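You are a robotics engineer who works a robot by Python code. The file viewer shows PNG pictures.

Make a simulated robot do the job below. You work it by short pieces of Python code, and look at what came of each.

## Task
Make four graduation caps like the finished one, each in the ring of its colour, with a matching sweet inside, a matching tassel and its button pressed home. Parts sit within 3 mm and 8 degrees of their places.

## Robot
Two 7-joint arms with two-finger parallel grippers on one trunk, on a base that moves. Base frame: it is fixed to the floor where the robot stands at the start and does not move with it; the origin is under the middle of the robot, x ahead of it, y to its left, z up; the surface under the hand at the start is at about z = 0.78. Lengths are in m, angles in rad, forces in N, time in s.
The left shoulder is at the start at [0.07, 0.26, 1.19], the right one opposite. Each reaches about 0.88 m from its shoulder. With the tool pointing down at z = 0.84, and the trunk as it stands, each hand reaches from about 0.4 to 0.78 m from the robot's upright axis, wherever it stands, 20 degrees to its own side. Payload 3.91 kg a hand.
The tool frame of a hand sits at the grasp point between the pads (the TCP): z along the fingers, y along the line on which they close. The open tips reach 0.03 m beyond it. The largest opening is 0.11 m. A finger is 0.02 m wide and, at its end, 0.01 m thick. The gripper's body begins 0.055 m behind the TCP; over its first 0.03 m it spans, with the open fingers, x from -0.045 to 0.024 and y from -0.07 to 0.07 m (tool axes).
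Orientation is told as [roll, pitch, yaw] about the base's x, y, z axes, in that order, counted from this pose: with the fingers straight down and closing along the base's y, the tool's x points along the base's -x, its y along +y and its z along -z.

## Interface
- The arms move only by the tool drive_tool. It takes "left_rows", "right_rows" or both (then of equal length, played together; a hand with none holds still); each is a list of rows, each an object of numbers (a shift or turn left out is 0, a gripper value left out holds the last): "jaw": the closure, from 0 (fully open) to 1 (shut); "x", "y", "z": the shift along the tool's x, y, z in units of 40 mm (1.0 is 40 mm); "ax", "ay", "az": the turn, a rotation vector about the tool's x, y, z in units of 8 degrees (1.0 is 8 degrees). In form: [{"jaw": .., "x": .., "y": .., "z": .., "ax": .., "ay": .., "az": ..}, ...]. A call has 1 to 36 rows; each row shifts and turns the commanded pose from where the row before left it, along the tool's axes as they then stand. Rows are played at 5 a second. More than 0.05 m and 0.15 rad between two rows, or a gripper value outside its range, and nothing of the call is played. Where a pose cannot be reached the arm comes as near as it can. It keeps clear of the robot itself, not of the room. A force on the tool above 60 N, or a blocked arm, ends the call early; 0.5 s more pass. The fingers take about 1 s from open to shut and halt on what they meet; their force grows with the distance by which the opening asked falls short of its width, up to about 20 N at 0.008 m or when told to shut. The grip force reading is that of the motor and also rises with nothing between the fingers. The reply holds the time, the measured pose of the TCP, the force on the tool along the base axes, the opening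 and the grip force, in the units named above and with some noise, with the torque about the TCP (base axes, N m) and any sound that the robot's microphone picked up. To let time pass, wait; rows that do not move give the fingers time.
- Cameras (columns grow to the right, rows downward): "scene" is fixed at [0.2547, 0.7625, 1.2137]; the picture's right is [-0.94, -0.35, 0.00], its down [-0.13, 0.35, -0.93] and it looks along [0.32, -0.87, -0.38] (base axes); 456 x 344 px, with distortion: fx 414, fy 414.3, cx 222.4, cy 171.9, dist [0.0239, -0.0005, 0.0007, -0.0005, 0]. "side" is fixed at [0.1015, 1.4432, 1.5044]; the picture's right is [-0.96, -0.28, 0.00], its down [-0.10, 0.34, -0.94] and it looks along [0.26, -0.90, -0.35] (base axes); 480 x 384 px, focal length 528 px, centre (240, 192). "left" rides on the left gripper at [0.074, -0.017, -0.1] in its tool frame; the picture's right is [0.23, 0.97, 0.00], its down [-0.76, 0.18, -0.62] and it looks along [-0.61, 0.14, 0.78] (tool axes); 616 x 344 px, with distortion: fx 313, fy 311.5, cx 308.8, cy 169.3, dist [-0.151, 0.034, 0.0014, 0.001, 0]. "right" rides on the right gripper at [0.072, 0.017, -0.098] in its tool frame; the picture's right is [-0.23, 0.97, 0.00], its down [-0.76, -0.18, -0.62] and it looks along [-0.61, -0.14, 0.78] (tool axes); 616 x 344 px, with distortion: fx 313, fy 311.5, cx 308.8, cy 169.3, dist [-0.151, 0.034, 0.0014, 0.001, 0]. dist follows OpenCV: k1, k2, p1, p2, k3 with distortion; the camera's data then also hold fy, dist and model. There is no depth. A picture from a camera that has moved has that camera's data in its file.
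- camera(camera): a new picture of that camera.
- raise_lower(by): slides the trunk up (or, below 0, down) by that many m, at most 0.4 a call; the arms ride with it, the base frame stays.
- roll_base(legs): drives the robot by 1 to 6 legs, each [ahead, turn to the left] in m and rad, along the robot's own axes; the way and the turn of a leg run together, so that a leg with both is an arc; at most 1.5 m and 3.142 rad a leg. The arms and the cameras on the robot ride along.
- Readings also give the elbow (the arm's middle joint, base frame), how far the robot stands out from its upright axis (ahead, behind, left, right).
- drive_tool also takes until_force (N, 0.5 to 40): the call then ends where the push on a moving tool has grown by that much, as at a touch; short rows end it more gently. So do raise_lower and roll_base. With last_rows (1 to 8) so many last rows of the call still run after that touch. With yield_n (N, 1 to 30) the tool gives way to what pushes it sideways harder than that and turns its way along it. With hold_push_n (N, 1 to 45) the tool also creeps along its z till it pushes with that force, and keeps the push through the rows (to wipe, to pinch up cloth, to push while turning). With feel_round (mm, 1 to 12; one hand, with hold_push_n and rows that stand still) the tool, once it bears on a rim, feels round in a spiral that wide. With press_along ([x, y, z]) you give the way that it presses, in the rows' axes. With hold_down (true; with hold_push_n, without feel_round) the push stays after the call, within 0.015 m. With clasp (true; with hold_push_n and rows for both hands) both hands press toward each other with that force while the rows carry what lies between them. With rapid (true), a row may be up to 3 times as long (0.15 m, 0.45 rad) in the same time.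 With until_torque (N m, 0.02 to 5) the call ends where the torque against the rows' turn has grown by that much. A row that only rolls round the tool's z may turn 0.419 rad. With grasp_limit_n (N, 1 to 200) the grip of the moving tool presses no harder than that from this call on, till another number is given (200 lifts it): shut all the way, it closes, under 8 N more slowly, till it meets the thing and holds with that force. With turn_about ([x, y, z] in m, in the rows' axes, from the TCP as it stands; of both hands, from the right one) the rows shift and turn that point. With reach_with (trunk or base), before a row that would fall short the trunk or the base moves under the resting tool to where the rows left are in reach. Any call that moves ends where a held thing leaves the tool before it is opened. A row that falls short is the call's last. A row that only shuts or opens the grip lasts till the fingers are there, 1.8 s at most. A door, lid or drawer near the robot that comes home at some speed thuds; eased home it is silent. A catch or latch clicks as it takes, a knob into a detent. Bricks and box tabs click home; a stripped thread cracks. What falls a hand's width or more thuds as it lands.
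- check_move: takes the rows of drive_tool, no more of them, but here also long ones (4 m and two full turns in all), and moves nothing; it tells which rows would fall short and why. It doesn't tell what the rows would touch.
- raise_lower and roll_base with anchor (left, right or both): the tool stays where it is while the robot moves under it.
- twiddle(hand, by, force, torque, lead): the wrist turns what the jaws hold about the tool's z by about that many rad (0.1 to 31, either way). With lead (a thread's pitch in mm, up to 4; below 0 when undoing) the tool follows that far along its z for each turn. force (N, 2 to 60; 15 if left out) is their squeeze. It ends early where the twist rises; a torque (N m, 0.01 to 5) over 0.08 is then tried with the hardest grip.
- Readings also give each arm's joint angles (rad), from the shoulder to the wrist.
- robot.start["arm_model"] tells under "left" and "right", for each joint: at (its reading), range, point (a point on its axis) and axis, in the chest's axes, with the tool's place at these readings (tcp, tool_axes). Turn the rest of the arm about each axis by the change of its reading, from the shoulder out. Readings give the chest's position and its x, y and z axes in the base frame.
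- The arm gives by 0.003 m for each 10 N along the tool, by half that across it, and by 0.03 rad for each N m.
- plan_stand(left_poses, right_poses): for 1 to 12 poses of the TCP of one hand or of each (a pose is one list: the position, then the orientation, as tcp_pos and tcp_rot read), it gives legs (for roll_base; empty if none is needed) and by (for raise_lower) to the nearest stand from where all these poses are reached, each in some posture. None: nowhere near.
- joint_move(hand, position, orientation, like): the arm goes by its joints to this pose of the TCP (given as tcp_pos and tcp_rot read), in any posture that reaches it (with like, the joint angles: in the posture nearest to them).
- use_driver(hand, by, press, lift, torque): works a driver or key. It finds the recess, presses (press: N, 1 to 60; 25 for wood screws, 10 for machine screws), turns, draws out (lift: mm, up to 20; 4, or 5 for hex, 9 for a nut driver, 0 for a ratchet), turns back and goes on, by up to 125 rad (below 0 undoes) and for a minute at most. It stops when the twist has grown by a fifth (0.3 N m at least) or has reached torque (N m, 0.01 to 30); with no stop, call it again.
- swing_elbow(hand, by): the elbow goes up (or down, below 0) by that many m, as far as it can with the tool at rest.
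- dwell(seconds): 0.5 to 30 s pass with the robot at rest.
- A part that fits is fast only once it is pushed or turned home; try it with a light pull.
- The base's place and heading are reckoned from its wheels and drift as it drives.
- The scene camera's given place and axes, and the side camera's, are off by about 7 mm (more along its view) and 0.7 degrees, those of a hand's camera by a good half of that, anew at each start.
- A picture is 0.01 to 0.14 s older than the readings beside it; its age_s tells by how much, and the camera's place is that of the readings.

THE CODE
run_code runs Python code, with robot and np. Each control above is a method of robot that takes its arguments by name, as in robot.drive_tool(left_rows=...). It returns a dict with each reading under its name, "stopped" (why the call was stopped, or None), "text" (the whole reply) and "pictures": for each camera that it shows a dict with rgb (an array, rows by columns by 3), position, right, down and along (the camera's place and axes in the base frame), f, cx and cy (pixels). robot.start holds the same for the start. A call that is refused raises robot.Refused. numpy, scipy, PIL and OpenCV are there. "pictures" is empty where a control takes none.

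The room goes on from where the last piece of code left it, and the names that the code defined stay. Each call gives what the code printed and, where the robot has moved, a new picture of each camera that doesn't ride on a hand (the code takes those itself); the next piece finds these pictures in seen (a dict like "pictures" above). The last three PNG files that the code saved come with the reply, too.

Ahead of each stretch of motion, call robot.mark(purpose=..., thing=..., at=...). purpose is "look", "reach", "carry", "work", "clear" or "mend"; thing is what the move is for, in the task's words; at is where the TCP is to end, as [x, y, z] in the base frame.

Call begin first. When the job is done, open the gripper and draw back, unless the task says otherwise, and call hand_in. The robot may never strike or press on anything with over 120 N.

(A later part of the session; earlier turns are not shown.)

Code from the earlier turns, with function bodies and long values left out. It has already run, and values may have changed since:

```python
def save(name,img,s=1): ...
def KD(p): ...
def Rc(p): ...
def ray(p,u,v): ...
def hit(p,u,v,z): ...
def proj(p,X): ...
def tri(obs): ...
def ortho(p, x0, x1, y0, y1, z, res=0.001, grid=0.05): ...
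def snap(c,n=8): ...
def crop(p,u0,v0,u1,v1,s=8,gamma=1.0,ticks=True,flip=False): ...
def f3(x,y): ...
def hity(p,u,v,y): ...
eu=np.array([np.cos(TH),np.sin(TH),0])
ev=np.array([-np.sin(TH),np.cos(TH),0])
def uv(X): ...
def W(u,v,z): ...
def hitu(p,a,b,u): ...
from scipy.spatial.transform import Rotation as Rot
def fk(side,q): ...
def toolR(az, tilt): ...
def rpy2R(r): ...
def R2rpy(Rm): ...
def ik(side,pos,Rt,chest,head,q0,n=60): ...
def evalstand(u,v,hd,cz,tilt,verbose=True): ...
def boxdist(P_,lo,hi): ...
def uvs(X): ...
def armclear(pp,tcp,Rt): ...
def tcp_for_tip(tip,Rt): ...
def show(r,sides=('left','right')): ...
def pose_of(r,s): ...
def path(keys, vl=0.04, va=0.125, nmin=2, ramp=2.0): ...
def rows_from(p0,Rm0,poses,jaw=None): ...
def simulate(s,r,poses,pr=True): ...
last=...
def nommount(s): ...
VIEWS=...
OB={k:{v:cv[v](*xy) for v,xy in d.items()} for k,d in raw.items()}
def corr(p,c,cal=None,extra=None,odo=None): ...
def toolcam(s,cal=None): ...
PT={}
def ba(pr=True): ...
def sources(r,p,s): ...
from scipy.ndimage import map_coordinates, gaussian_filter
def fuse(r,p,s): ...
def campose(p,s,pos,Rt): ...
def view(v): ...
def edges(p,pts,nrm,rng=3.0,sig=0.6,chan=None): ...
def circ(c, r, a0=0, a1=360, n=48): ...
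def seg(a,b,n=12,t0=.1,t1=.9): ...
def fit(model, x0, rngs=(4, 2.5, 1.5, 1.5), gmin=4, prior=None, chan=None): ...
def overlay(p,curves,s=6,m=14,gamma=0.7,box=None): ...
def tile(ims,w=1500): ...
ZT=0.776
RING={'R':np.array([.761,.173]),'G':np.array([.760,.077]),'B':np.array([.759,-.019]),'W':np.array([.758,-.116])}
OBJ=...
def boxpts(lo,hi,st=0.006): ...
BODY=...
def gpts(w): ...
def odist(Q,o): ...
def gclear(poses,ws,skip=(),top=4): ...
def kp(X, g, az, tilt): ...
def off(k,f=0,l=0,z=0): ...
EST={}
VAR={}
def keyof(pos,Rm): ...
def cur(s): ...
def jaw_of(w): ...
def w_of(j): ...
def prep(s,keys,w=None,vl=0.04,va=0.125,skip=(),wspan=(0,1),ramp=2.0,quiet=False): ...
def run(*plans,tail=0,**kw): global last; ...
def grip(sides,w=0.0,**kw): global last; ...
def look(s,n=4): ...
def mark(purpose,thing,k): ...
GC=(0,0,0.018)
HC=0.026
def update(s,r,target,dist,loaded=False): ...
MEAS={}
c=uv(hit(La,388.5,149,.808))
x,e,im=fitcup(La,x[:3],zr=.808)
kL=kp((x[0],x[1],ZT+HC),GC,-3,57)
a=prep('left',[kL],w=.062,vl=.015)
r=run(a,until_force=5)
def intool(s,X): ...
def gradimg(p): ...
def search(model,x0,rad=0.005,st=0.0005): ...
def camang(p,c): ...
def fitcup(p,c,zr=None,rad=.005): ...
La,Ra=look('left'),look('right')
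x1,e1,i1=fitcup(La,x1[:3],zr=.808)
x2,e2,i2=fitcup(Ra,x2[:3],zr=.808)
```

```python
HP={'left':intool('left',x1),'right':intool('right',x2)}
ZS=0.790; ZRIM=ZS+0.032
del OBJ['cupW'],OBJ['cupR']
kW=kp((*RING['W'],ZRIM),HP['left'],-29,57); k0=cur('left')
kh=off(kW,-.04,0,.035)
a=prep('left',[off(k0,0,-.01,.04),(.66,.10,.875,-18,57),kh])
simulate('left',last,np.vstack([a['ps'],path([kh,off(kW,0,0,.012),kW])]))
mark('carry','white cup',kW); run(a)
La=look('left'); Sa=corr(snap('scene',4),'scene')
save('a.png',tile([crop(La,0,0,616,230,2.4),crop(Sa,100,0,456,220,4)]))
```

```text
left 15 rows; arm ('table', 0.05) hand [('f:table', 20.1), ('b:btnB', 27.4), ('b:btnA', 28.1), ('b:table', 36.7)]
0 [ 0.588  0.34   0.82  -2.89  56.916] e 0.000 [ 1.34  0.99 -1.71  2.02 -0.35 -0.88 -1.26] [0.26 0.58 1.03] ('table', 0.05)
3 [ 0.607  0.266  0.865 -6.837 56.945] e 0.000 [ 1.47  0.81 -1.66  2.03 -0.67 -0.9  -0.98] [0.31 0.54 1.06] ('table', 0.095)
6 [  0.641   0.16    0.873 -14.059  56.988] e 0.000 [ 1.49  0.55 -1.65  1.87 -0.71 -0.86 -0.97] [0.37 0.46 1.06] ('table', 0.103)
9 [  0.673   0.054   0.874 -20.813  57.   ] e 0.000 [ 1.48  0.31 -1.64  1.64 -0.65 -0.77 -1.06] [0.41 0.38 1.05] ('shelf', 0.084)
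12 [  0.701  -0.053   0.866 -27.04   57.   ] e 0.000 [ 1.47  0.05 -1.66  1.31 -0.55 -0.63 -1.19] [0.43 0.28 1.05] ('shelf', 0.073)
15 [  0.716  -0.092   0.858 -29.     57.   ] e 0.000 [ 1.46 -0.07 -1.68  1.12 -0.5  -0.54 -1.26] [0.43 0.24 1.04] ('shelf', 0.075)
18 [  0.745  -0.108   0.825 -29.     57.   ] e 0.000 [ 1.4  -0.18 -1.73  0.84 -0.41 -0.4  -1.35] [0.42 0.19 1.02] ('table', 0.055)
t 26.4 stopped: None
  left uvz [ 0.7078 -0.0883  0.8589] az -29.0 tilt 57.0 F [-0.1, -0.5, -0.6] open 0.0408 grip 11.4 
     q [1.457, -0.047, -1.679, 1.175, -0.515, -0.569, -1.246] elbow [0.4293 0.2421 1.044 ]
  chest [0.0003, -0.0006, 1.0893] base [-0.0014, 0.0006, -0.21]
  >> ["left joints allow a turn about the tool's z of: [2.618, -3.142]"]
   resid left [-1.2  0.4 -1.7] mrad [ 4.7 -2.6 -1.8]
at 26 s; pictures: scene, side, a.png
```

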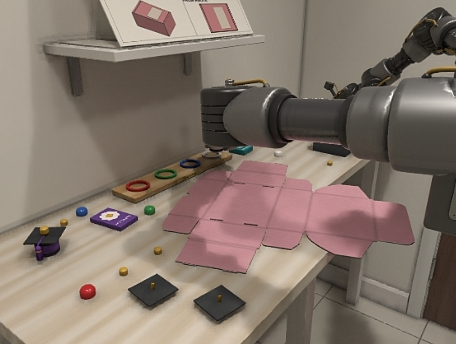

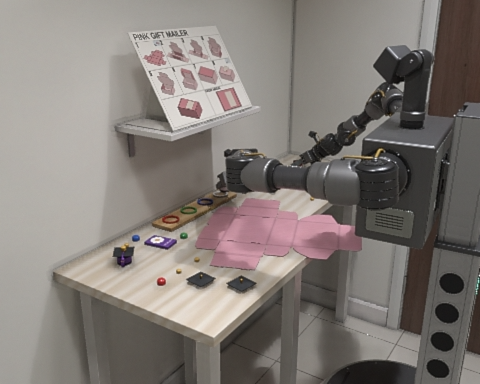

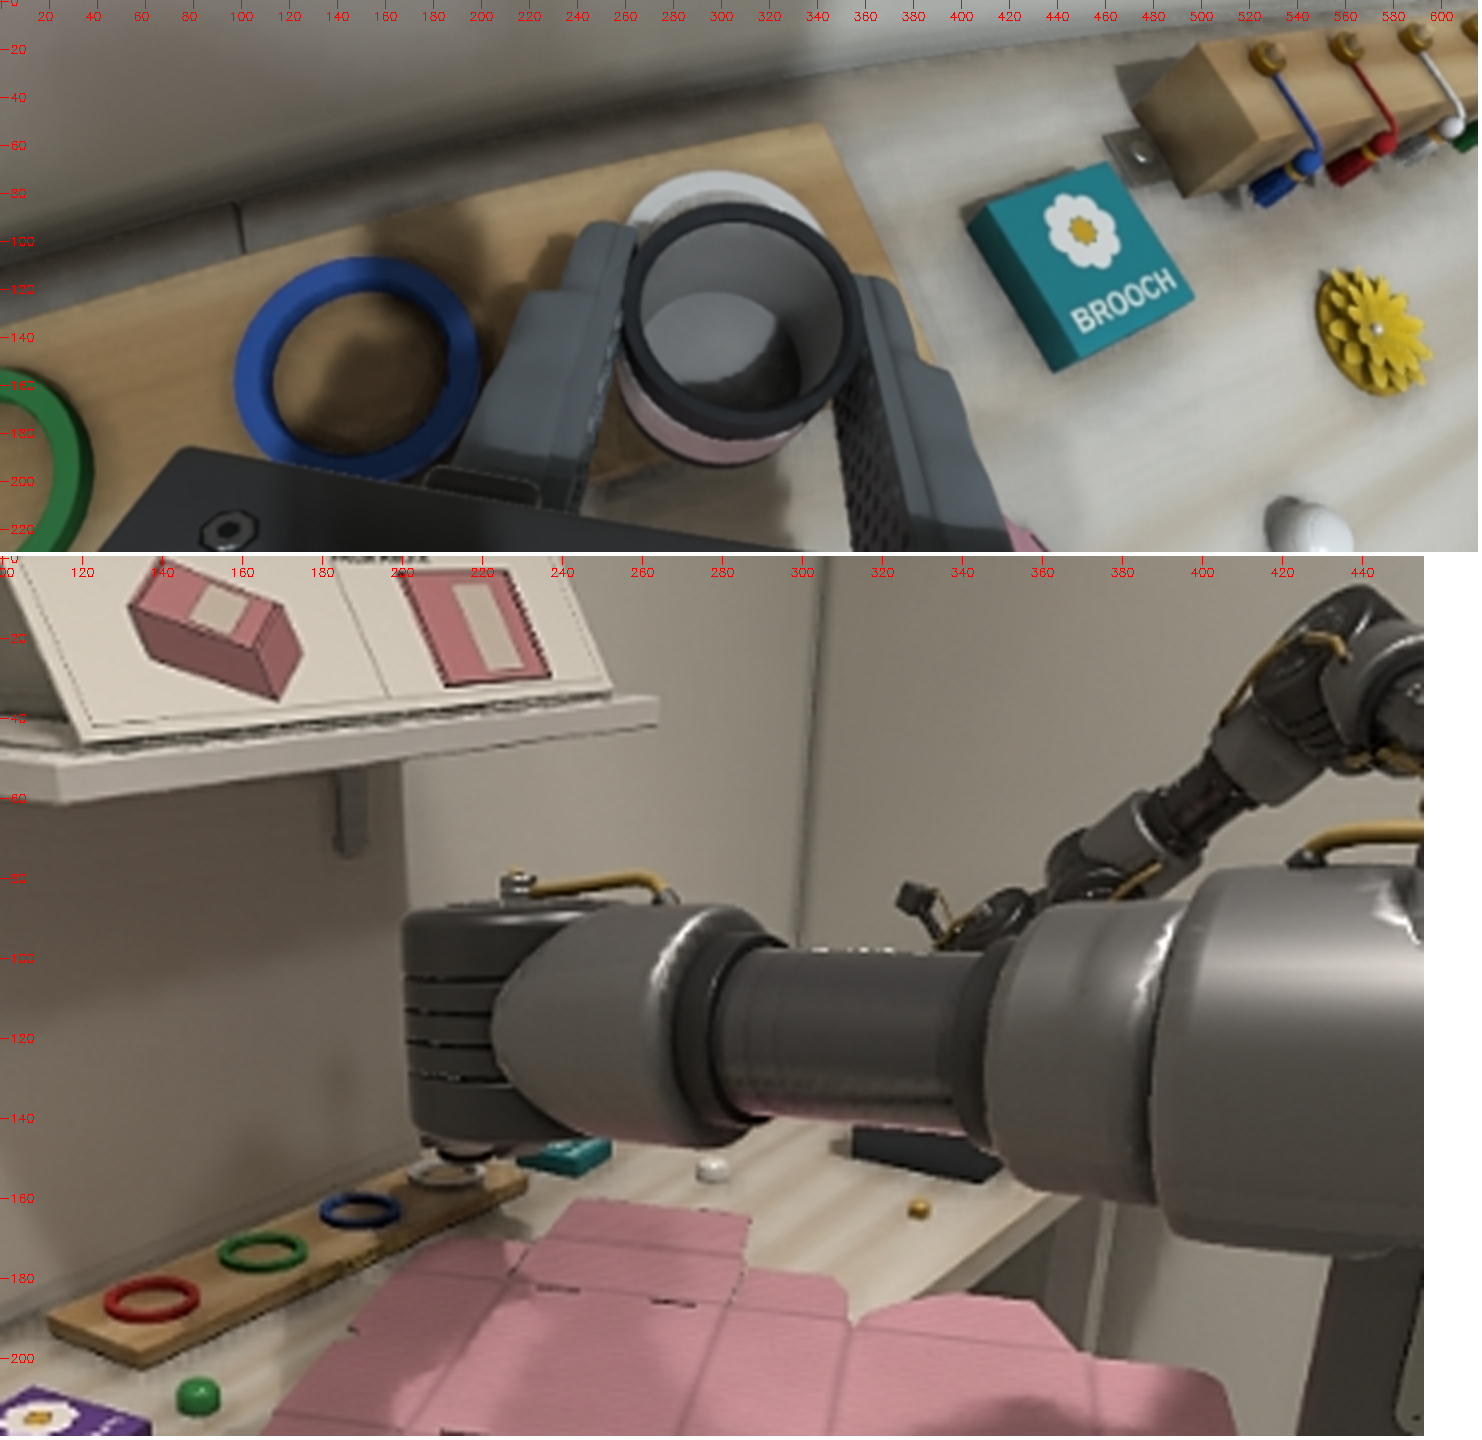

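```python
nm=La['name']
for k,xy in {'bow':(1377,328),'tB':(1307,162),'tR':(1383,144),'tW':(1452,127)}.items(): OB[k][nm]=(xy[0]/2.4-.5,xy[1]/2.4-.5)
EX,ODO=ba()
print({k:uv(PT[k]) for k in ('bow','tB','tR','tW','btnA','btnN','A1','D1')})
La=corr(VIEWS[nm][1],'left'); La['name']=nm
save('a.png',tile([crop(La,0,90,215,230,6,0.55),crop(La,240,40,380,130,8,0.8)]))
```

```text
left [ 0.002   0.0006  0.0024  0.0017  0.008  -0.0023]
right [ 0.0023 -0.0022 -0.009   0.0013 -0.0062 -0.0068]
scene [ 0.0031 -0.004   0.0059  0.0037  0.0032  0.004 ]
side [-0.007   0.0042 -0.0037 -0.0004 -0.0001  0.0066]
odo [-0.0004 -0.0006  0.0009] fw 0.009270495687241375 zp 0.7779483786820385
L0 [-0.0002  0.0001  0.0002 -0.0002  0.     -0.0004]
R0 [ 0.0001 -0.0001  0.0001  0.0006 -0.0002  0.0002]
L1 [-0.0002 -0.      0.0002  0.0002  0.0001  0.0006]
R1 [ 0.      0.0006  0.0004 -0.0006 -0.0003  0.0004]
L2 [ 0.0003 -0.0003 -0.0001 -0.0002 -0.0002  0.0004]
R2 [ 0.0004 -0.0004 -0.0004 -0.0002 -0.0005 -0.0007]
L3 [ 0. -0.  0. -0.  0.  0.]
R4 [ 0.  0. -0. -0.  0.  0.]
L5 [-0.  0.  0.  0.  0. -0.]
L6 [ 0. -0. -0. -0. -0. -0.]
L7 [ 0. -0.  0.  0. -0. -0.]
R8 [ 0. -0.  0. -0. -0. -0.]
L9 [-0. -0.  0.  0. -0. -0.]
R10 [ 0. -0. -0.  0.  0. -0.]
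L11 [-0.0005  0.0003 -0.0003  0.0008  0.0001 -0.0009]
L0 rms 0.29 [('slit', [1.1, -0.4])]
R0 rms 0.22 []
L1 rms 0.27 []
R1 rms 0.17 []
L2 rms 0.09 []
R2 rms 0.10 []
S rms 0.19 []
D rms 0.26 []
L11 rms 0.12 []
left rms 0.31 []
right rms 0.52 [(3, [0.2, 1.3])]
{'bow': array([ 0.6732, -0.3589,  0.784 ]), 'tB': array([ 0.7364, -0.3281,  0.8123]), 'tR': array([ 0.7355, -0.3777,  0.8124]), 'tW': array([ 0.7345, -0.4278,  0.8132]), 'btnA': array([0.5337, 0.332 , 0.7792]), 'btnN': array([ 0.4591, -0.2933,  0.7819]), 'A1': array([0.3703, 0.3473, 0.7838]), 'D1': array([ 0.5846, -0.7661,  0.7867])}
at 26 s; pictures: a.png
```

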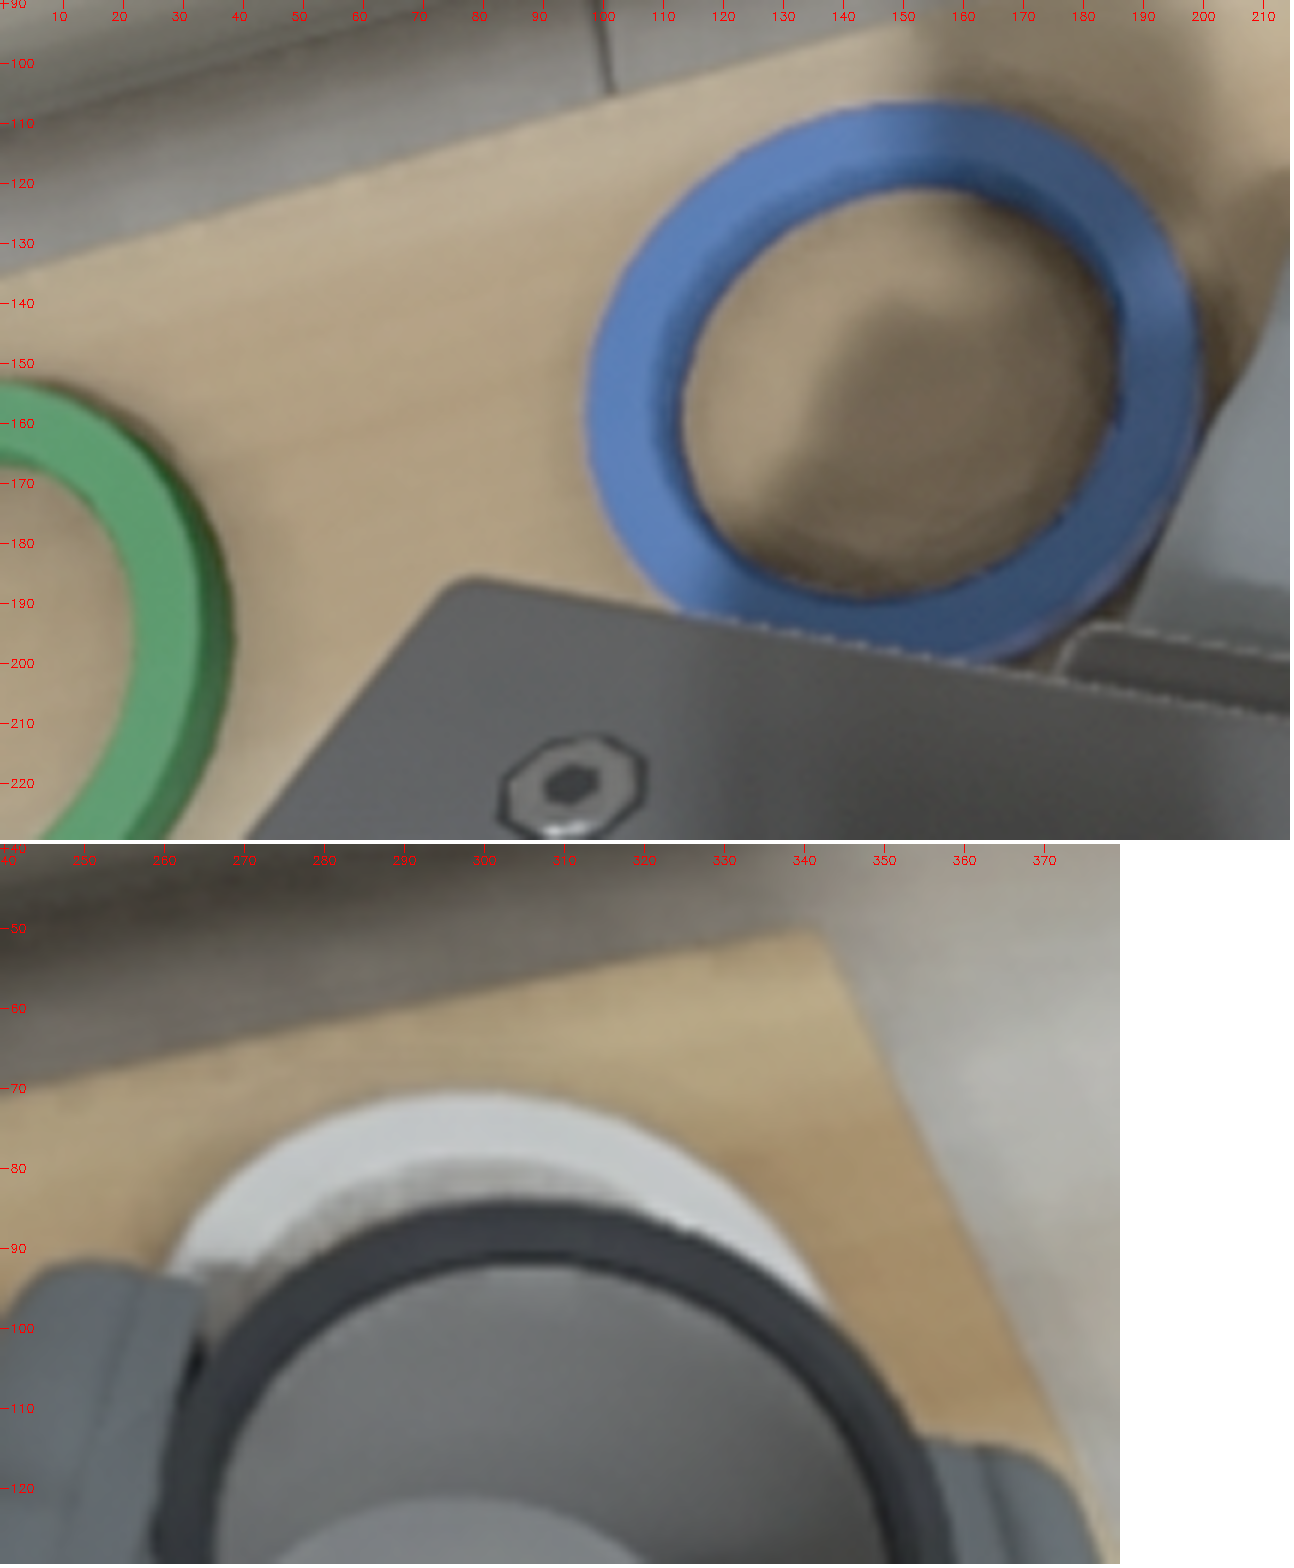

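```python
L2,Sv,R1v=view('L2'),view('S'),view('R1')
def ringcurves(p,c,zt,zb,ri,ro,parts='abcd',w=60):
    ca=camang(p,c); o=[]
    if 'a' in parts: o.append((p,circ((*c,zt),ro,ca+180-w,ca+180+w,16)))
    if 'b' in parts: o.append((p,circ((*c,zb),ro,ca-w,ca+w,16)))
    if 'c' in parts: o.append((p,circ((*c,zb),ri,ca+180-w+10,ca+180+w-10,14)))
    if 'd' in parts: o.append((p,circ((*c,zt),ri,ca-w+10,ca+w-10,14)))
    return o
def rowc(x,i): return np.array([x[0]+i*x[2],x[1]+i*x[3]])
def mod(x):
    o=[]
    for p,i,parts,w in ((La,1,'acd',75),(La,2,'bd',50),(La,0,'a',45),(L2,2,'abcd',70),(L2,3,'abcd',70),(R1v,0,'abcd',70)):
        o+=ringcurves(p,rowc(x,i),*x[4:8],parts,w)
    return o
x,e=fit(mod,[.758,-.116,.001,.0963,.796,.790,.0235,.030],rngs=(4,3,2,1.5,1.5)); print(x,e,[rowc(x,i) for i in range(4)])
ims=[overlay(p,[m[1][0] for m in mod(x) if m[0] is p],s_,10) for p,s_ in ((La,4),(L2,5),(R1v,6))]
save('a.png',tile(ims)); XR=x
def modw(y): return ringcurves(La,y[:2],*XR[4:8],'a',45)
print(fit(modw,rowc(x,0)))
def modb(y): return ringcurves(La,y[:2],*XR[4:8],'acd',75)
print(fit(modb,rowc(x,1)))
xc,e,i1=fitcup(La,uv(EST['left'][0]+EST['left'][1]@HP['left']),zr=None); print(xc,e,intool('left',xc),HP['left'])
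```

```text
[ 0.7588 -0.117   0.0008  0.0964  0.7988  0.793   0.0225  0.029 ] 0.27167406895061785 [array([ 0.7588, -0.117 ]), array([ 0.7595, -0.0205]), array([0.7603, 0.0759]), array([0.761 , 0.1723])]
(array([ 0.7584, -0.1179]), 0.0691439193642592)
(array([ 0.7596, -0.0207]), 0.4434722685976993)
[ 0.722  -0.096   0.8572  0.0222  0.0179] 0.12844665947008158 [0.0061 0.0003 0.0132] [0.0056 0.0005 0.0143]
at 26 s; pictures: a.png
```

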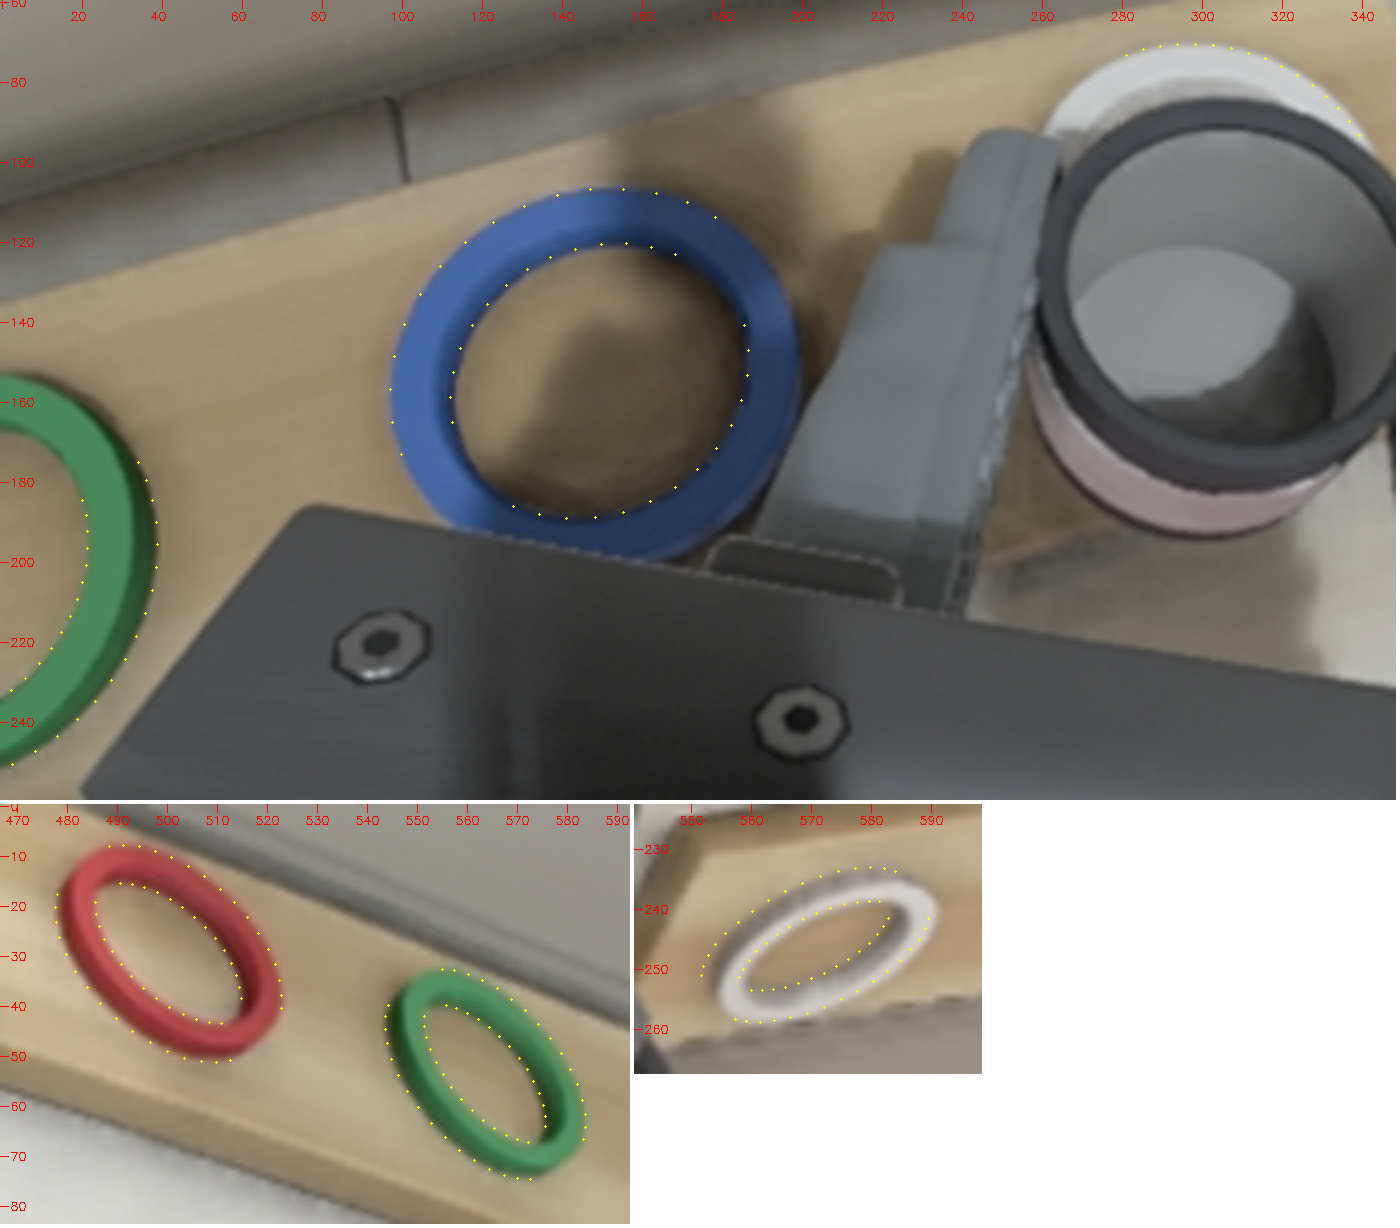

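```python
for i,k in enumerate('WBGR'): RING[k]=rowc(XR,i); OBJ['ring'+k]=('c',*RING[k],.029,.7988)
OBJ['stand']=('b',(.712,-.18,.7),(.81,.235,.793))
RING['W']=np.array([.7586,-.1175]); ZS=.793; ZRIM=.825; ZRT=.7988
HP['left']=(HP['left']+intool('left',xc))/2
kW=kp((*RING['W'],ZRIM),HP['left'],-29,57)
a=prep('left',[off(kW,-.008,0,.02),off(kW,0,0,.011)],vl=.015); print(gclear([kW],.06)); run(a)
La=look('left')
def heldpt(s): return uv(EST[s][0]+EST[s][1]@HP[s])
xc,e,i1=fitcup(La,heldpt('left'),zr=heldpt('left')[2]); print('cup',xc,e)
def modb(y): return ringcurves(La,y[:2],*XR[4:8],'ac',60)
print('blue',fit(modb,RING['B']),RING['B'])
def modw(y): return ringcurves(La,y[:2],*XR[4:8],'b',50)
y,e=fit(modw,RING['W']); print('white',y,e)
save('a.png',tile([overlay(La,[circ((*y,ZRT),.029)[0],circ((*y,ZS),.029)[0],circ((*xc[:2],xc[2]-.032),.0218)[0]],6,20),crop(La,0,0,616,230,2)]))
```

```text
left 6 rows; arm ('table', 0.068) hand [('f:ringW', 15.5), ('f:stand', 21.3), ('f:wall', 34.3), ('b:ringB', 34.5)]
[('f:ringW', 4.7), ('f:stand', 10.3), ('f:ringB', 24.3), ('b:ringB', 24.7)]
t 27.9 stopped: None
  left uvz [ 0.7461 -0.1101  0.8372] az -29.0 tilt 57.2 F [0.9, 0.1, -0.2] open 0.0408 grip 11.6 
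     q [1.417, -0.18, -1.712, 0.857, -0.424, -0.408, -1.342] elbow [0.418  0.1937 1.0295]
  chest [0.0004, -0.0006, 1.0893] base [-0.0014, 0.0006, -0.21]
  >> ["left joints allow a turn about the tool's z of: [2.443, -2.793]"]
   resid left [ 0.6  0.3 -1. ] mrad [-3.7 -2.7 -1.1]
cup [ 0.7588 -0.1174  0.8357  0.0223  0.018 ] 0.14001475197527755
blue (array([ 0.7588, -0.0209]), 0.18713624531260253) [ 0.7595 -0.0205]
white [ 0.757  -0.1177] 0.03585073995913803
at 28 s; pictures: scene, side, a.png
```

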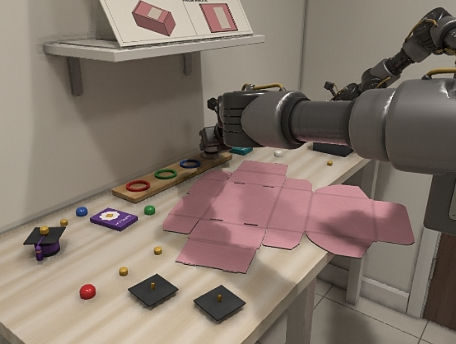

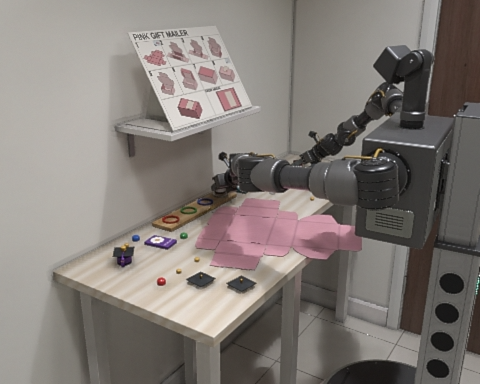

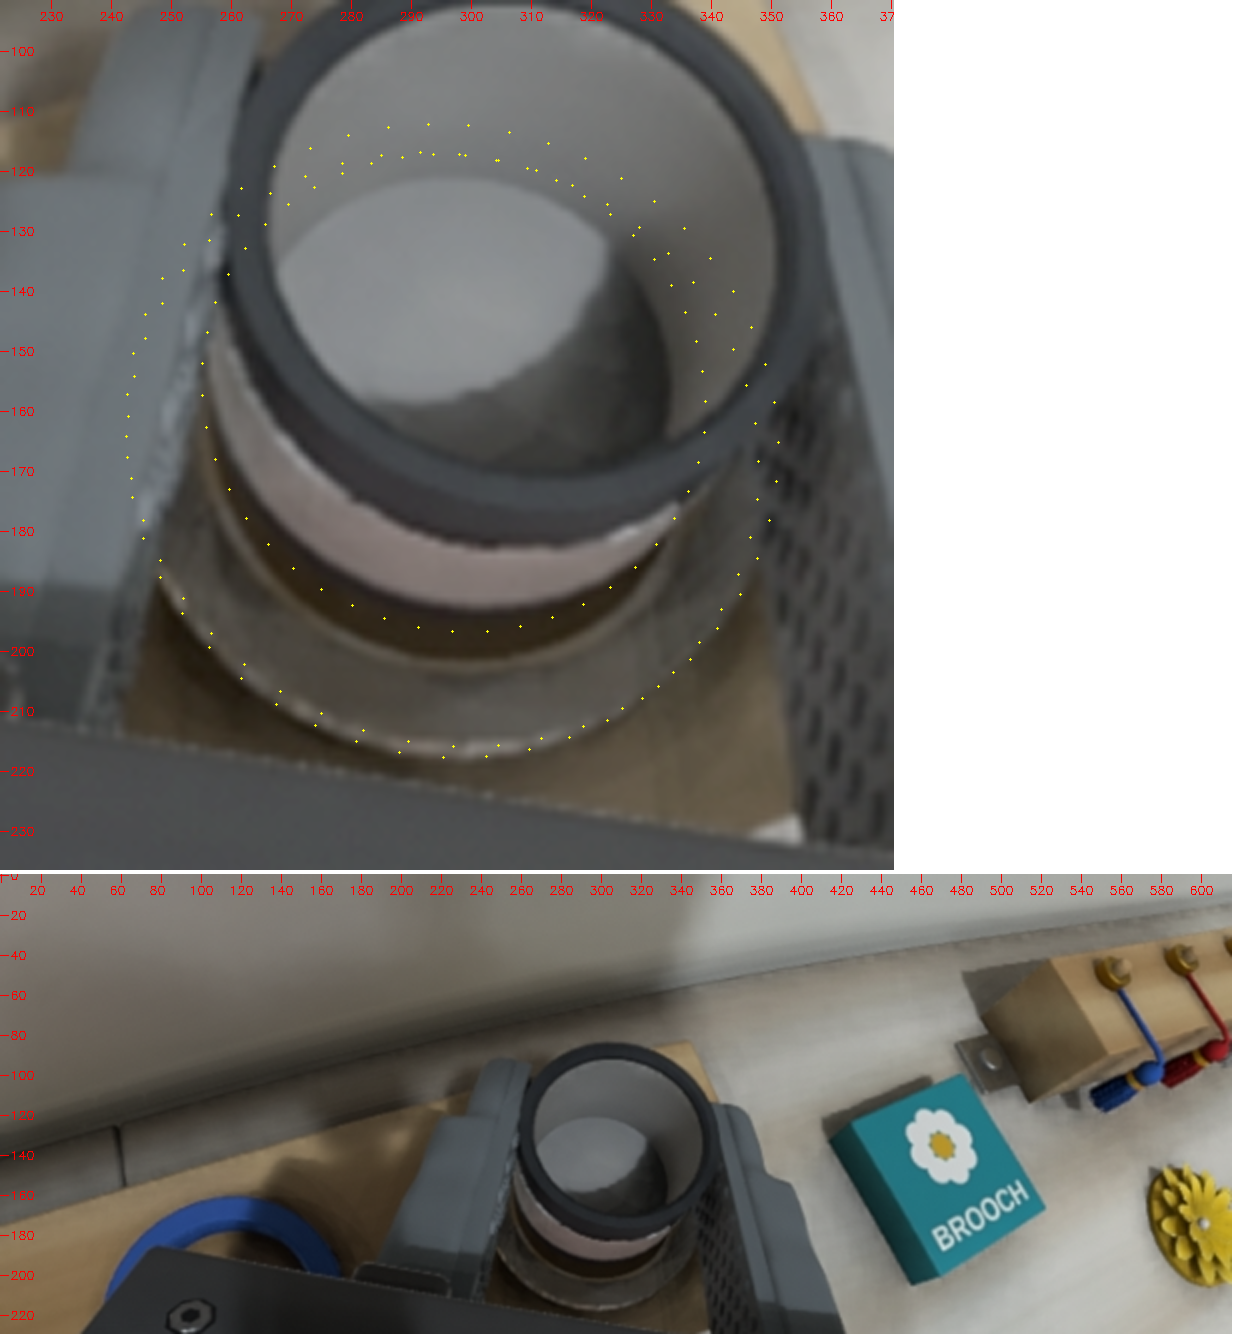

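```python
k0=cur('left'); k1=k0+[-.0011,.0001,-.002,0,0]
a=prep('left',[k1,off(k1,0,0,-.014)],vl=.003,quiet=True)
r=run(a,until_force=3)
print('rim z',heldpt('left'))
La=look('left'); save('a.png',tile([crop(La,220,70,390,230,5,.6)]))
```

```text
t 29.9 stopped: stopped in row 8 (left hand): the force on the tool changed by as much as was asked; the commanded pose now lies on the row's line, as far along as the tool got
  left uvz [ 0.7451 -0.1114  0.8276] az -29.0 tilt 57.3 F [-0.3, -0.4, 1.4] open 0.0408 grip 11.9 
     q [1.4, -0.187, -1.724, 0.843, -0.405, -0.407, -1.351] elbow [0.4174 0.1901 1.023 ]
  chest [0.0002, -0.0005, 1.0893] base [-0.0014, 0.0006, -0.21]
  >> ["left joints allow a turn about the tool's z of: [2.443, -2.618]", "stopped in row 8 (left hand): the force on the tool changed by as much as was asked; the commanded pose now lies on the row's line, as far along as the tool got"]
rim z [ 0.758  -0.1181  0.8247]
at 30 s; pictures: scene, side, a.png
```

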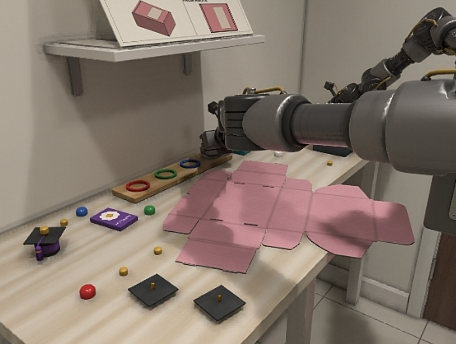

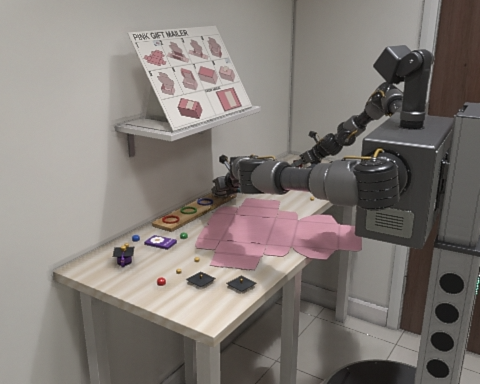

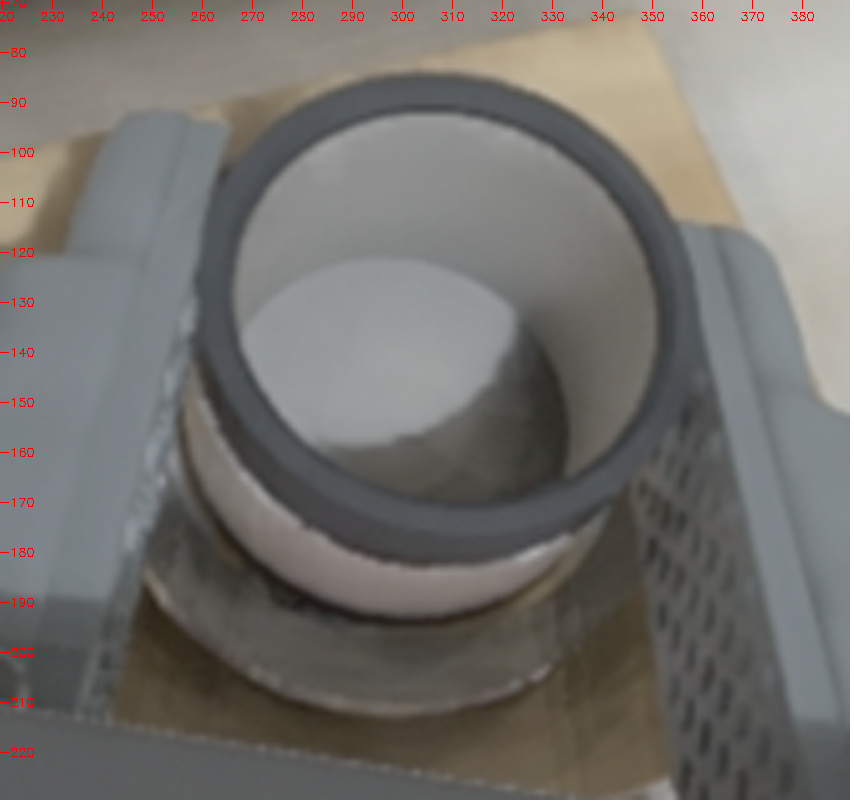

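```python
CUP={'W':heldpt('left')[:2]}
k0=cur('left')
def corner(X,az,tilt,back=0.0):
    # pose that puts the fingers' lowest corner on X
    return kp(X,(-.0093,0,.03),az,tilt)
kS=corner((.536,.486,.782),-5,50); kh=off(kS,-.02,0,.05)
mark('clear','white cup',kh)
grip(['left'],w=.056)
OBJ['cupW']=('c',*CUP['W'],.0215,.825)
a=prep('left',[off(k0,-.02,0,.03),(.64,.08,.89,-18,55),(.54,.38,.875,-8,51),kh],w=.045,wspan=(.3,.9))
run(a)
k0=cur('right'); kR=kp((*RING['R'],ZRIM),HP['right'],32,55); khR=off(kR,-.06,0,.04)
b=prep('right',[off(k0,0,0,.055),(.66,-.30,.895,10,55),khR])
simulate('right',last,b['ps'])
print(robot.check_move(right_rows=rows_from(*EST['right'],b['ps']))['text'])
La=look('left'); save('a.png',crop(La,0,0,616,230,2.4))
```

```text
t 30.5 stopped: None
  left uvz [ 0.7452 -0.1116  0.8271] az -29.0 tilt 57.3 F [-0.2, -0.5, 0.7] open 0.0569 grip 0.0 
     q [1.4, -0.187, -1.724, 0.84, -0.405, -0.405, -1.351] elbow [0.4163 0.1898 1.0221]
  chest [0.0004, -0.0005, 1.0893] base [-0.0014, 0.0006, -0.21]
  >> ["left joints allow a turn about the tool's z of: [2.443, -2.618]"]
left 19 rows; arm ('table', 0.066) hand [('f:cupW', 6.1), ('f:ringW', 13.4), ('f:stand', 19.2), ('f:ringB', 31.9)]
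t 34.7 stopped: None
  left uvz [0.4967 0.4875 0.8597] az -5.2 tilt 50.1 F [0.6, -0.1, -0.3] open 0.0458 grip 0.1 
     q [1.297, 1.447, -1.501, 2.101, -0.557, -0.452, -1.356] elbow [0.0995 0.6424 1.0756]
  chest [-0.0004, -0.0, 1.0916] base [-0.0014, 0.0006, -0.212]
  >> ["left joints allow a turn about the tool's z of: [1.571, -4.363]"]
   resid left [-2.3  0.   1.4] mrad [ 3.1 -3.  -3.3]
right 23 rows; arm ('box', 0.047) hand [('b:box', 17.7), ('f:table', 20.4), ('b:conf', 26.7), ('b:boxcard', 38.0)]
0 [ 0.666 -0.606  0.821 -7.957 54.909] e 0.000 [-1.12  2.05  0.25  1.43  0.12 -0.24 -0.98] [ 0.29 -0.57  1.14] ('table', 0.054)
3 [ 0.665 -0.55   0.882 -4.572 54.933] e 0.000 [-0.87  2.06  0.21  1.64 -0.04 -0.29 -1.  ] [ 0.27 -0.57  1.19] ('box', 0.053)
6 [ 0.662 -0.436  0.891  2.213 54.974] e 0.000 [-0.89  2.18  0.28  1.85 -0.07 -0.45 -0.94] [ 0.3  -0.55  1.21] ('box', 0.051)
9 [ 0.66  -0.321  0.895  8.809 54.999] e 0.000 [-0.96  2.36  0.38  1.96 -0.1  -0.59 -0.83] [ 0.35 -0.49  1.23] ('box', 0.064)
12 [ 0.663 -0.207  0.894 15.007 55.   ] e 0.000 [-1.08  2.54  0.61  1.98 -0.25 -0.67 -0.71] [ 0.4  -0.43  1.22] ('shelf', 0.118)
13 [ 0.665 -0.169  0.893 17.005 55.   ] e 0.013 [-1.12  2.54  0.72  1.97 -0.31 -0.66 -0.73] [ 0.4  -0.43  1.21] ('shelf', 0.104)
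14 [ 0.668 -0.131  0.891 18.972 55.   ] e 0.037 [-1.12  2.54  0.76  1.98 -0.31 -0.62 -0.76] [ 0.4  -0.43  1.21] ('shelf', 0.096)
15 [ 0.672 -0.093  0.889 20.91  55.   ] e 0.063 [-1.12  2.54  0.8   1.98 -0.3  -0.58 -0.79] [ 0.4  -0.43  1.21] ('shelf', 0.09)
16 [ 0.676 -0.055  0.887 22.82  55.   ] e 0.090 [-1.12  2.54  0.83  1.99 -0.29 -0.54 -0.82] [ 0.4  -0.43  1.21] ('shelf', 0.084)
17 [ 0.68  -0.018  0.884 24.704 55.   ] e 0.118 [-1.12  2.54  0.85  1.99 -0.28 -0.51 -0.85] [ 0.4  -0.43  1.21] ('shelf', 0.079)
18 [ 0.684  0.02   0.881 26.563 55.   ] e 0.153 [-1.12  2.54  0.77  1.97 -0.08 -0.49 -0.96] [ 0.4  -0.43  1.21] ('shelf', 0.083)
19 [ 0.689  0.058  0.877 28.397 55.   ] e 0.183 [-1.12  2.54  0.8   1.98 -0.08 -0.46 -0.97] [ 0.4  -0.43  1.21] ('shelf', 0.078)
20 [ 0.694  0.095  0.873 30.21  55.   ] e 0.214 [-1.12  2.54  0.82  1.98 -0.08 -0.43 -0.99] [ 0.4  -0.43  1.21] ('shelf', 0.075)
21 [ 0.698  0.123  0.87  31.554 55.   ] e 0.238 [-1.12  2.54  0.84  1.98 -0.08 -0.41 -1.  ] [ 0.4  -0.43  1.21] ('shelf', 0.073)
22 [ 0.699  0.133  0.869 32.    55.   ] e 0.246 [-1.12  2.54  0.84  1.98 -0.08 -0.41 -1.  ] [ 0.4  -0.43  1.21] ('shelf', 0.072)
right hand would fall short: row 15, 16, 17, 18, 19, 20, 21, 22, 23 (row 15: joint 1, 2 at its end (1 is at the shoulder); short by 0.031 m and 0.017 rad; another posture of the arm reaches the last pose; with reach_with the robot looks for a place from which the rows are in reach)
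at 35 s; pictures: scene, side, a.png
```

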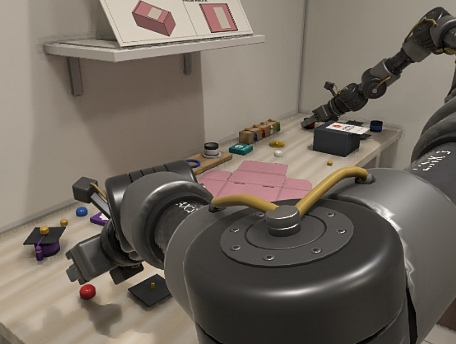

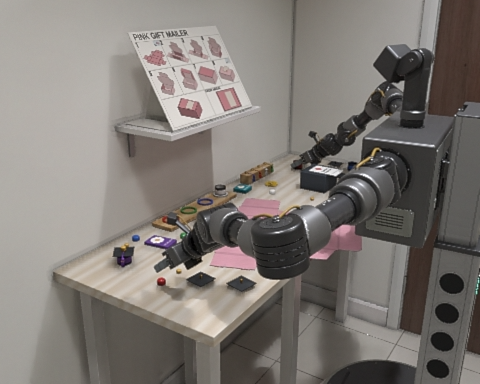

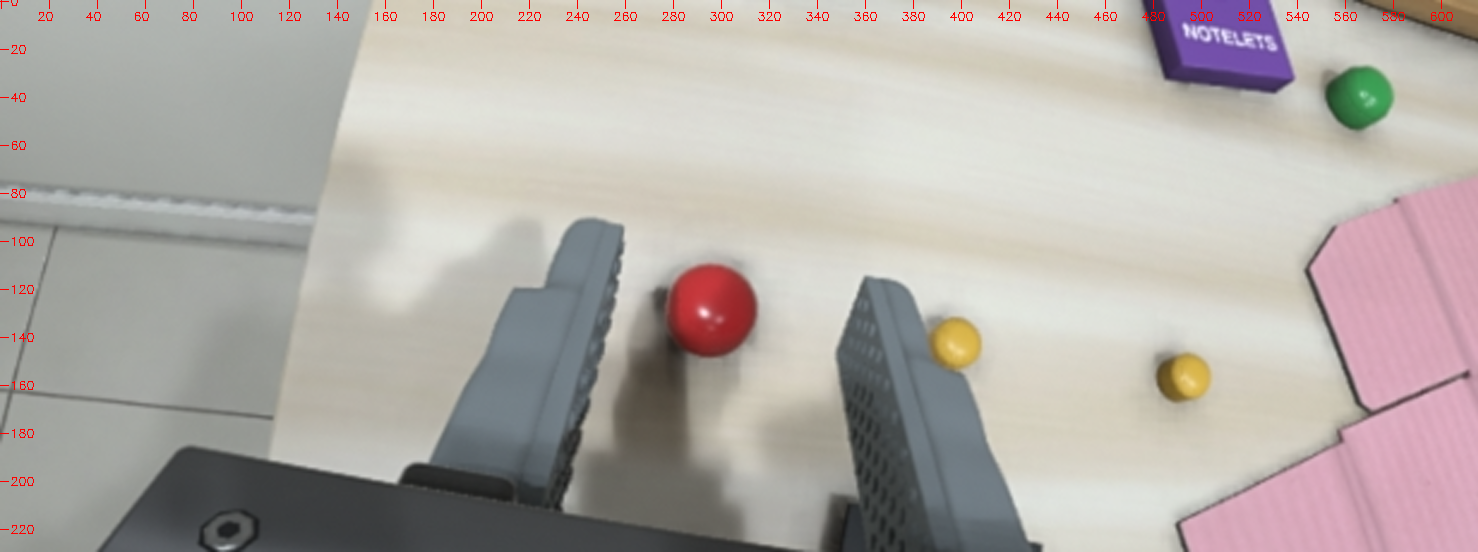

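```python
chest=np.array(last['chest position']); head=last['robot x, y, heading'][2]
def fkw(s,q):
    t,Rm,pp,aa=fk(s,q); Rb=Rot.from_euler('z',head).as_matrix(); return chest+Rb@t,Rb@Rm,pp@Rb.T+chest
def gclearR(t,Rt,w):
    out={}
    for nm,pts in (('f',gpts(w)),('b',BODY)):
        Q=uvs(pts@Rt.T+t)
        for n,o in OBJ.items(): out[nm+':'+n]=odist(Q,o)
    n=min(out,key=out.get); return n,round(out[n]*1000)
kA=np.array([.63,-.585,.93,-5,55]); 
qA=np.array(last['right_joint angles'])
for k in path([cur('right'),off(cur('right'),0,0,.05),kA]): qA,e,pp=ik('right',W(*k[:3]),toolR(*k[3:]),chest,head,qA)
print(qA,uv(pp[3]))
for kB in ([.62,-.40,.95,5,55],[.64,-.22,.93,15,55],[.66,-.05,.90,24,55]):
    qB,e,pp=ik('right',W(*kB[:3]),toolR(*kB[3:]),chest,head,[1.7,.6,-1.9,1.6,-.6,-.5,-1.0]); print(kB,qB,e,uv(pp[3]))
    for f in np.linspace(0,1,9):
        t,Rm,pp=fkw('right',qA+f*(qB-qA)); print('   ',keyof(t,Rm),uv(pp[3]),armclear(pp,t,Rm),gclearR(t,Rm,.044))
```

```text
[-0.5281  1.9409  0.0538  1.6976 -0.1867 -0.2131 -1.0859] [ 0.2088 -0.5988  1.1958]
[0.62, -0.4, 0.95, 5, 55] [ 1.9077  1.283  -1.9192  2.0482 -0.7236 -0.5307 -1.0317] 4.6036386992861635e-06 [ 0.2437 -0.5987  1.1266]
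    [ 0.63   -0.585   0.93   -5.     55.0001] [ 0.2088 -0.5988  1.1958] ('box', 0.109) ('b:box', 73)
    [  0.5914  -0.6244   0.9305 -11.5766  55.1116] [ 0.1656 -0.6142  1.1843] ('rwall', 0.106) ('b:box', 86)
    [  0.5643  -0.6345   0.9135 -15.7081  54.2327] [ 0.1368 -0.6249  1.1582] ('rwall', 0.095) ('b:box', 80)
    [  0.5548  -0.6168   0.8907 -16.9753  52.9193] [ 0.1264 -0.6305  1.1259] ('rwall', 0.09) ('b:box', 56)
    [  0.5617  -0.5775   0.8739 -15.3535  51.9024] [ 0.1346 -0.631   1.0964] ('box', 0.061) ('b:box', 33)
    [  0.5784  -0.5259   0.8711 -11.2316  51.6745] [ 0.1577 -0.6272  1.0777] ('box', 0.036) ('b:box', 21)
    [ 0.597  -0.4727  0.8845 -5.5237 52.2693] [ 0.1892 -0.6198  1.0754] ('box', 0.045) ('b:box', 23)
    [ 0.6118 -0.428   0.9119  0.3857 53.4158] [ 0.2207 -0.6099  1.0921] ('box', 0.071) ('b:box', 47)
    [ 0.62   -0.4     0.95    4.9998 54.9996] [ 0.2437 -0.5987  1.1266] ('box', 0.107) ('b:boxcard', 92)
[0.64, -0.22, 0.93, 15, 55] [ 1.8079  0.8766 -1.8963  2.0682 -0.7394 -0.6976 -0.8075] 6.743325136855772e-06 [ 0.3659 -0.5072  1.1443]
    [ 0.63   -0.585   0.93   -5.     55.0001] [ 0.2088 -0.5988  1.1958] ('box', 0.109) ('b:box', 73)
    [  0.5849  -0.6241   0.9065 -13.9677  54.1712] [ 0.1627 -0.6191  1.1656] ('rwall', 0.101) ('b:box', 69)
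    [  0.5612  -0.616    0.865  -19.1385  51.9064] [ 0.1409 -0.6292  1.1197] ('box', 0.079) ('b:box', 39)
    [  0.5633  -0.5665   0.8262 -20.1575  49.3907] [ 0.1474 -0.6287  1.0715] ('box', 0.024) ('b:box', -5)
    [  0.5834  -0.4885   0.8069 -16.8987  47.9268] [ 0.1797 -0.6182  1.0345] ('box', -0.028) ('b:box', -35)
    [ 0.6079 -0.3991  0.8131 -9.7956 48.2264] [ 0.2299 -0.5989  1.0198] ('box', -0.023) ('b:box', -44)
    [ 0.6261 -0.3158  0.8405 -0.4334 49.9114] [ 0.2863 -0.5726  1.0337] ('box', 0.017) ('b:box', -13)
    [ 0.6354 -0.253   0.881   8.6235 52.1372] [ 0.3357 -0.5414  1.0768] ('box', 0.087) ('b:box', 45)
    [ 0.64   -0.22    0.93   15.     55.0011] [ 0.3659 -0.5072  1.1443] ('shelf', 0.107) ('b:shelf', 51)
[0.66, -0.05, 0.9, 24, 55] [ 1.7019  0.4739 -1.8613  1.8519 -0.7018 -0.7326 -0.7811] 7.62038596415766e-06 [ 0.4455 -0.3755  1.1287]
    [ 0.63   -0.585   0.93   -5.     55.0001] [ 0.2088 -0.5988  1.1958] ('box', 0.109) ('b:box', 73)
    [  0.5806  -0.6336   0.8862 -16.3084  53.7035] [ 0.1594 -0.6231  1.1469] ('rwall', 0.097) ('b:box', 62)
    [  0.56    -0.6165   0.821  -22.8771  50.176 ] [ 0.143  -0.6298  1.0812] ('table', 0.059) ('f:table', 10)
    [  0.5732  -0.5424   0.7651 -24.34    46.2302] [ 0.1632 -0.6188  1.0167] ('box', -0.006) ('f:table', -50)
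    [  0.6062  -0.4303   0.7414 -20.1792  43.9553] [ 0.2149 -0.5912  0.9715] ('box', -0.045) ('f:table', -76)
    [  0.6382  -0.3046   0.7548 -10.4802  44.725 ] [ 0.2856 -0.5496  0.9585] ('box', -0.014) ('f:table', -63)
    [ 0.6555 -0.1889  0.7943  2.6367 47.7237] [ 0.3584 -0.4974  0.9833] ('table', 0.033) ('f:table', -21)
    [ 0.659  -0.1011  0.8449 15.2009 51.0668] [ 0.4163 -0.4382  1.0434] ('table', 0.082) ('f:stand', 34)
    [ 0.66   -0.05    0.9    23.9991 55.0002] [ 0.4455 -0.3755  1.1287] ('shelf', 0.063) ('b:shelf', 67)
at 35 s; pictures: none, as the robot has not moved
```

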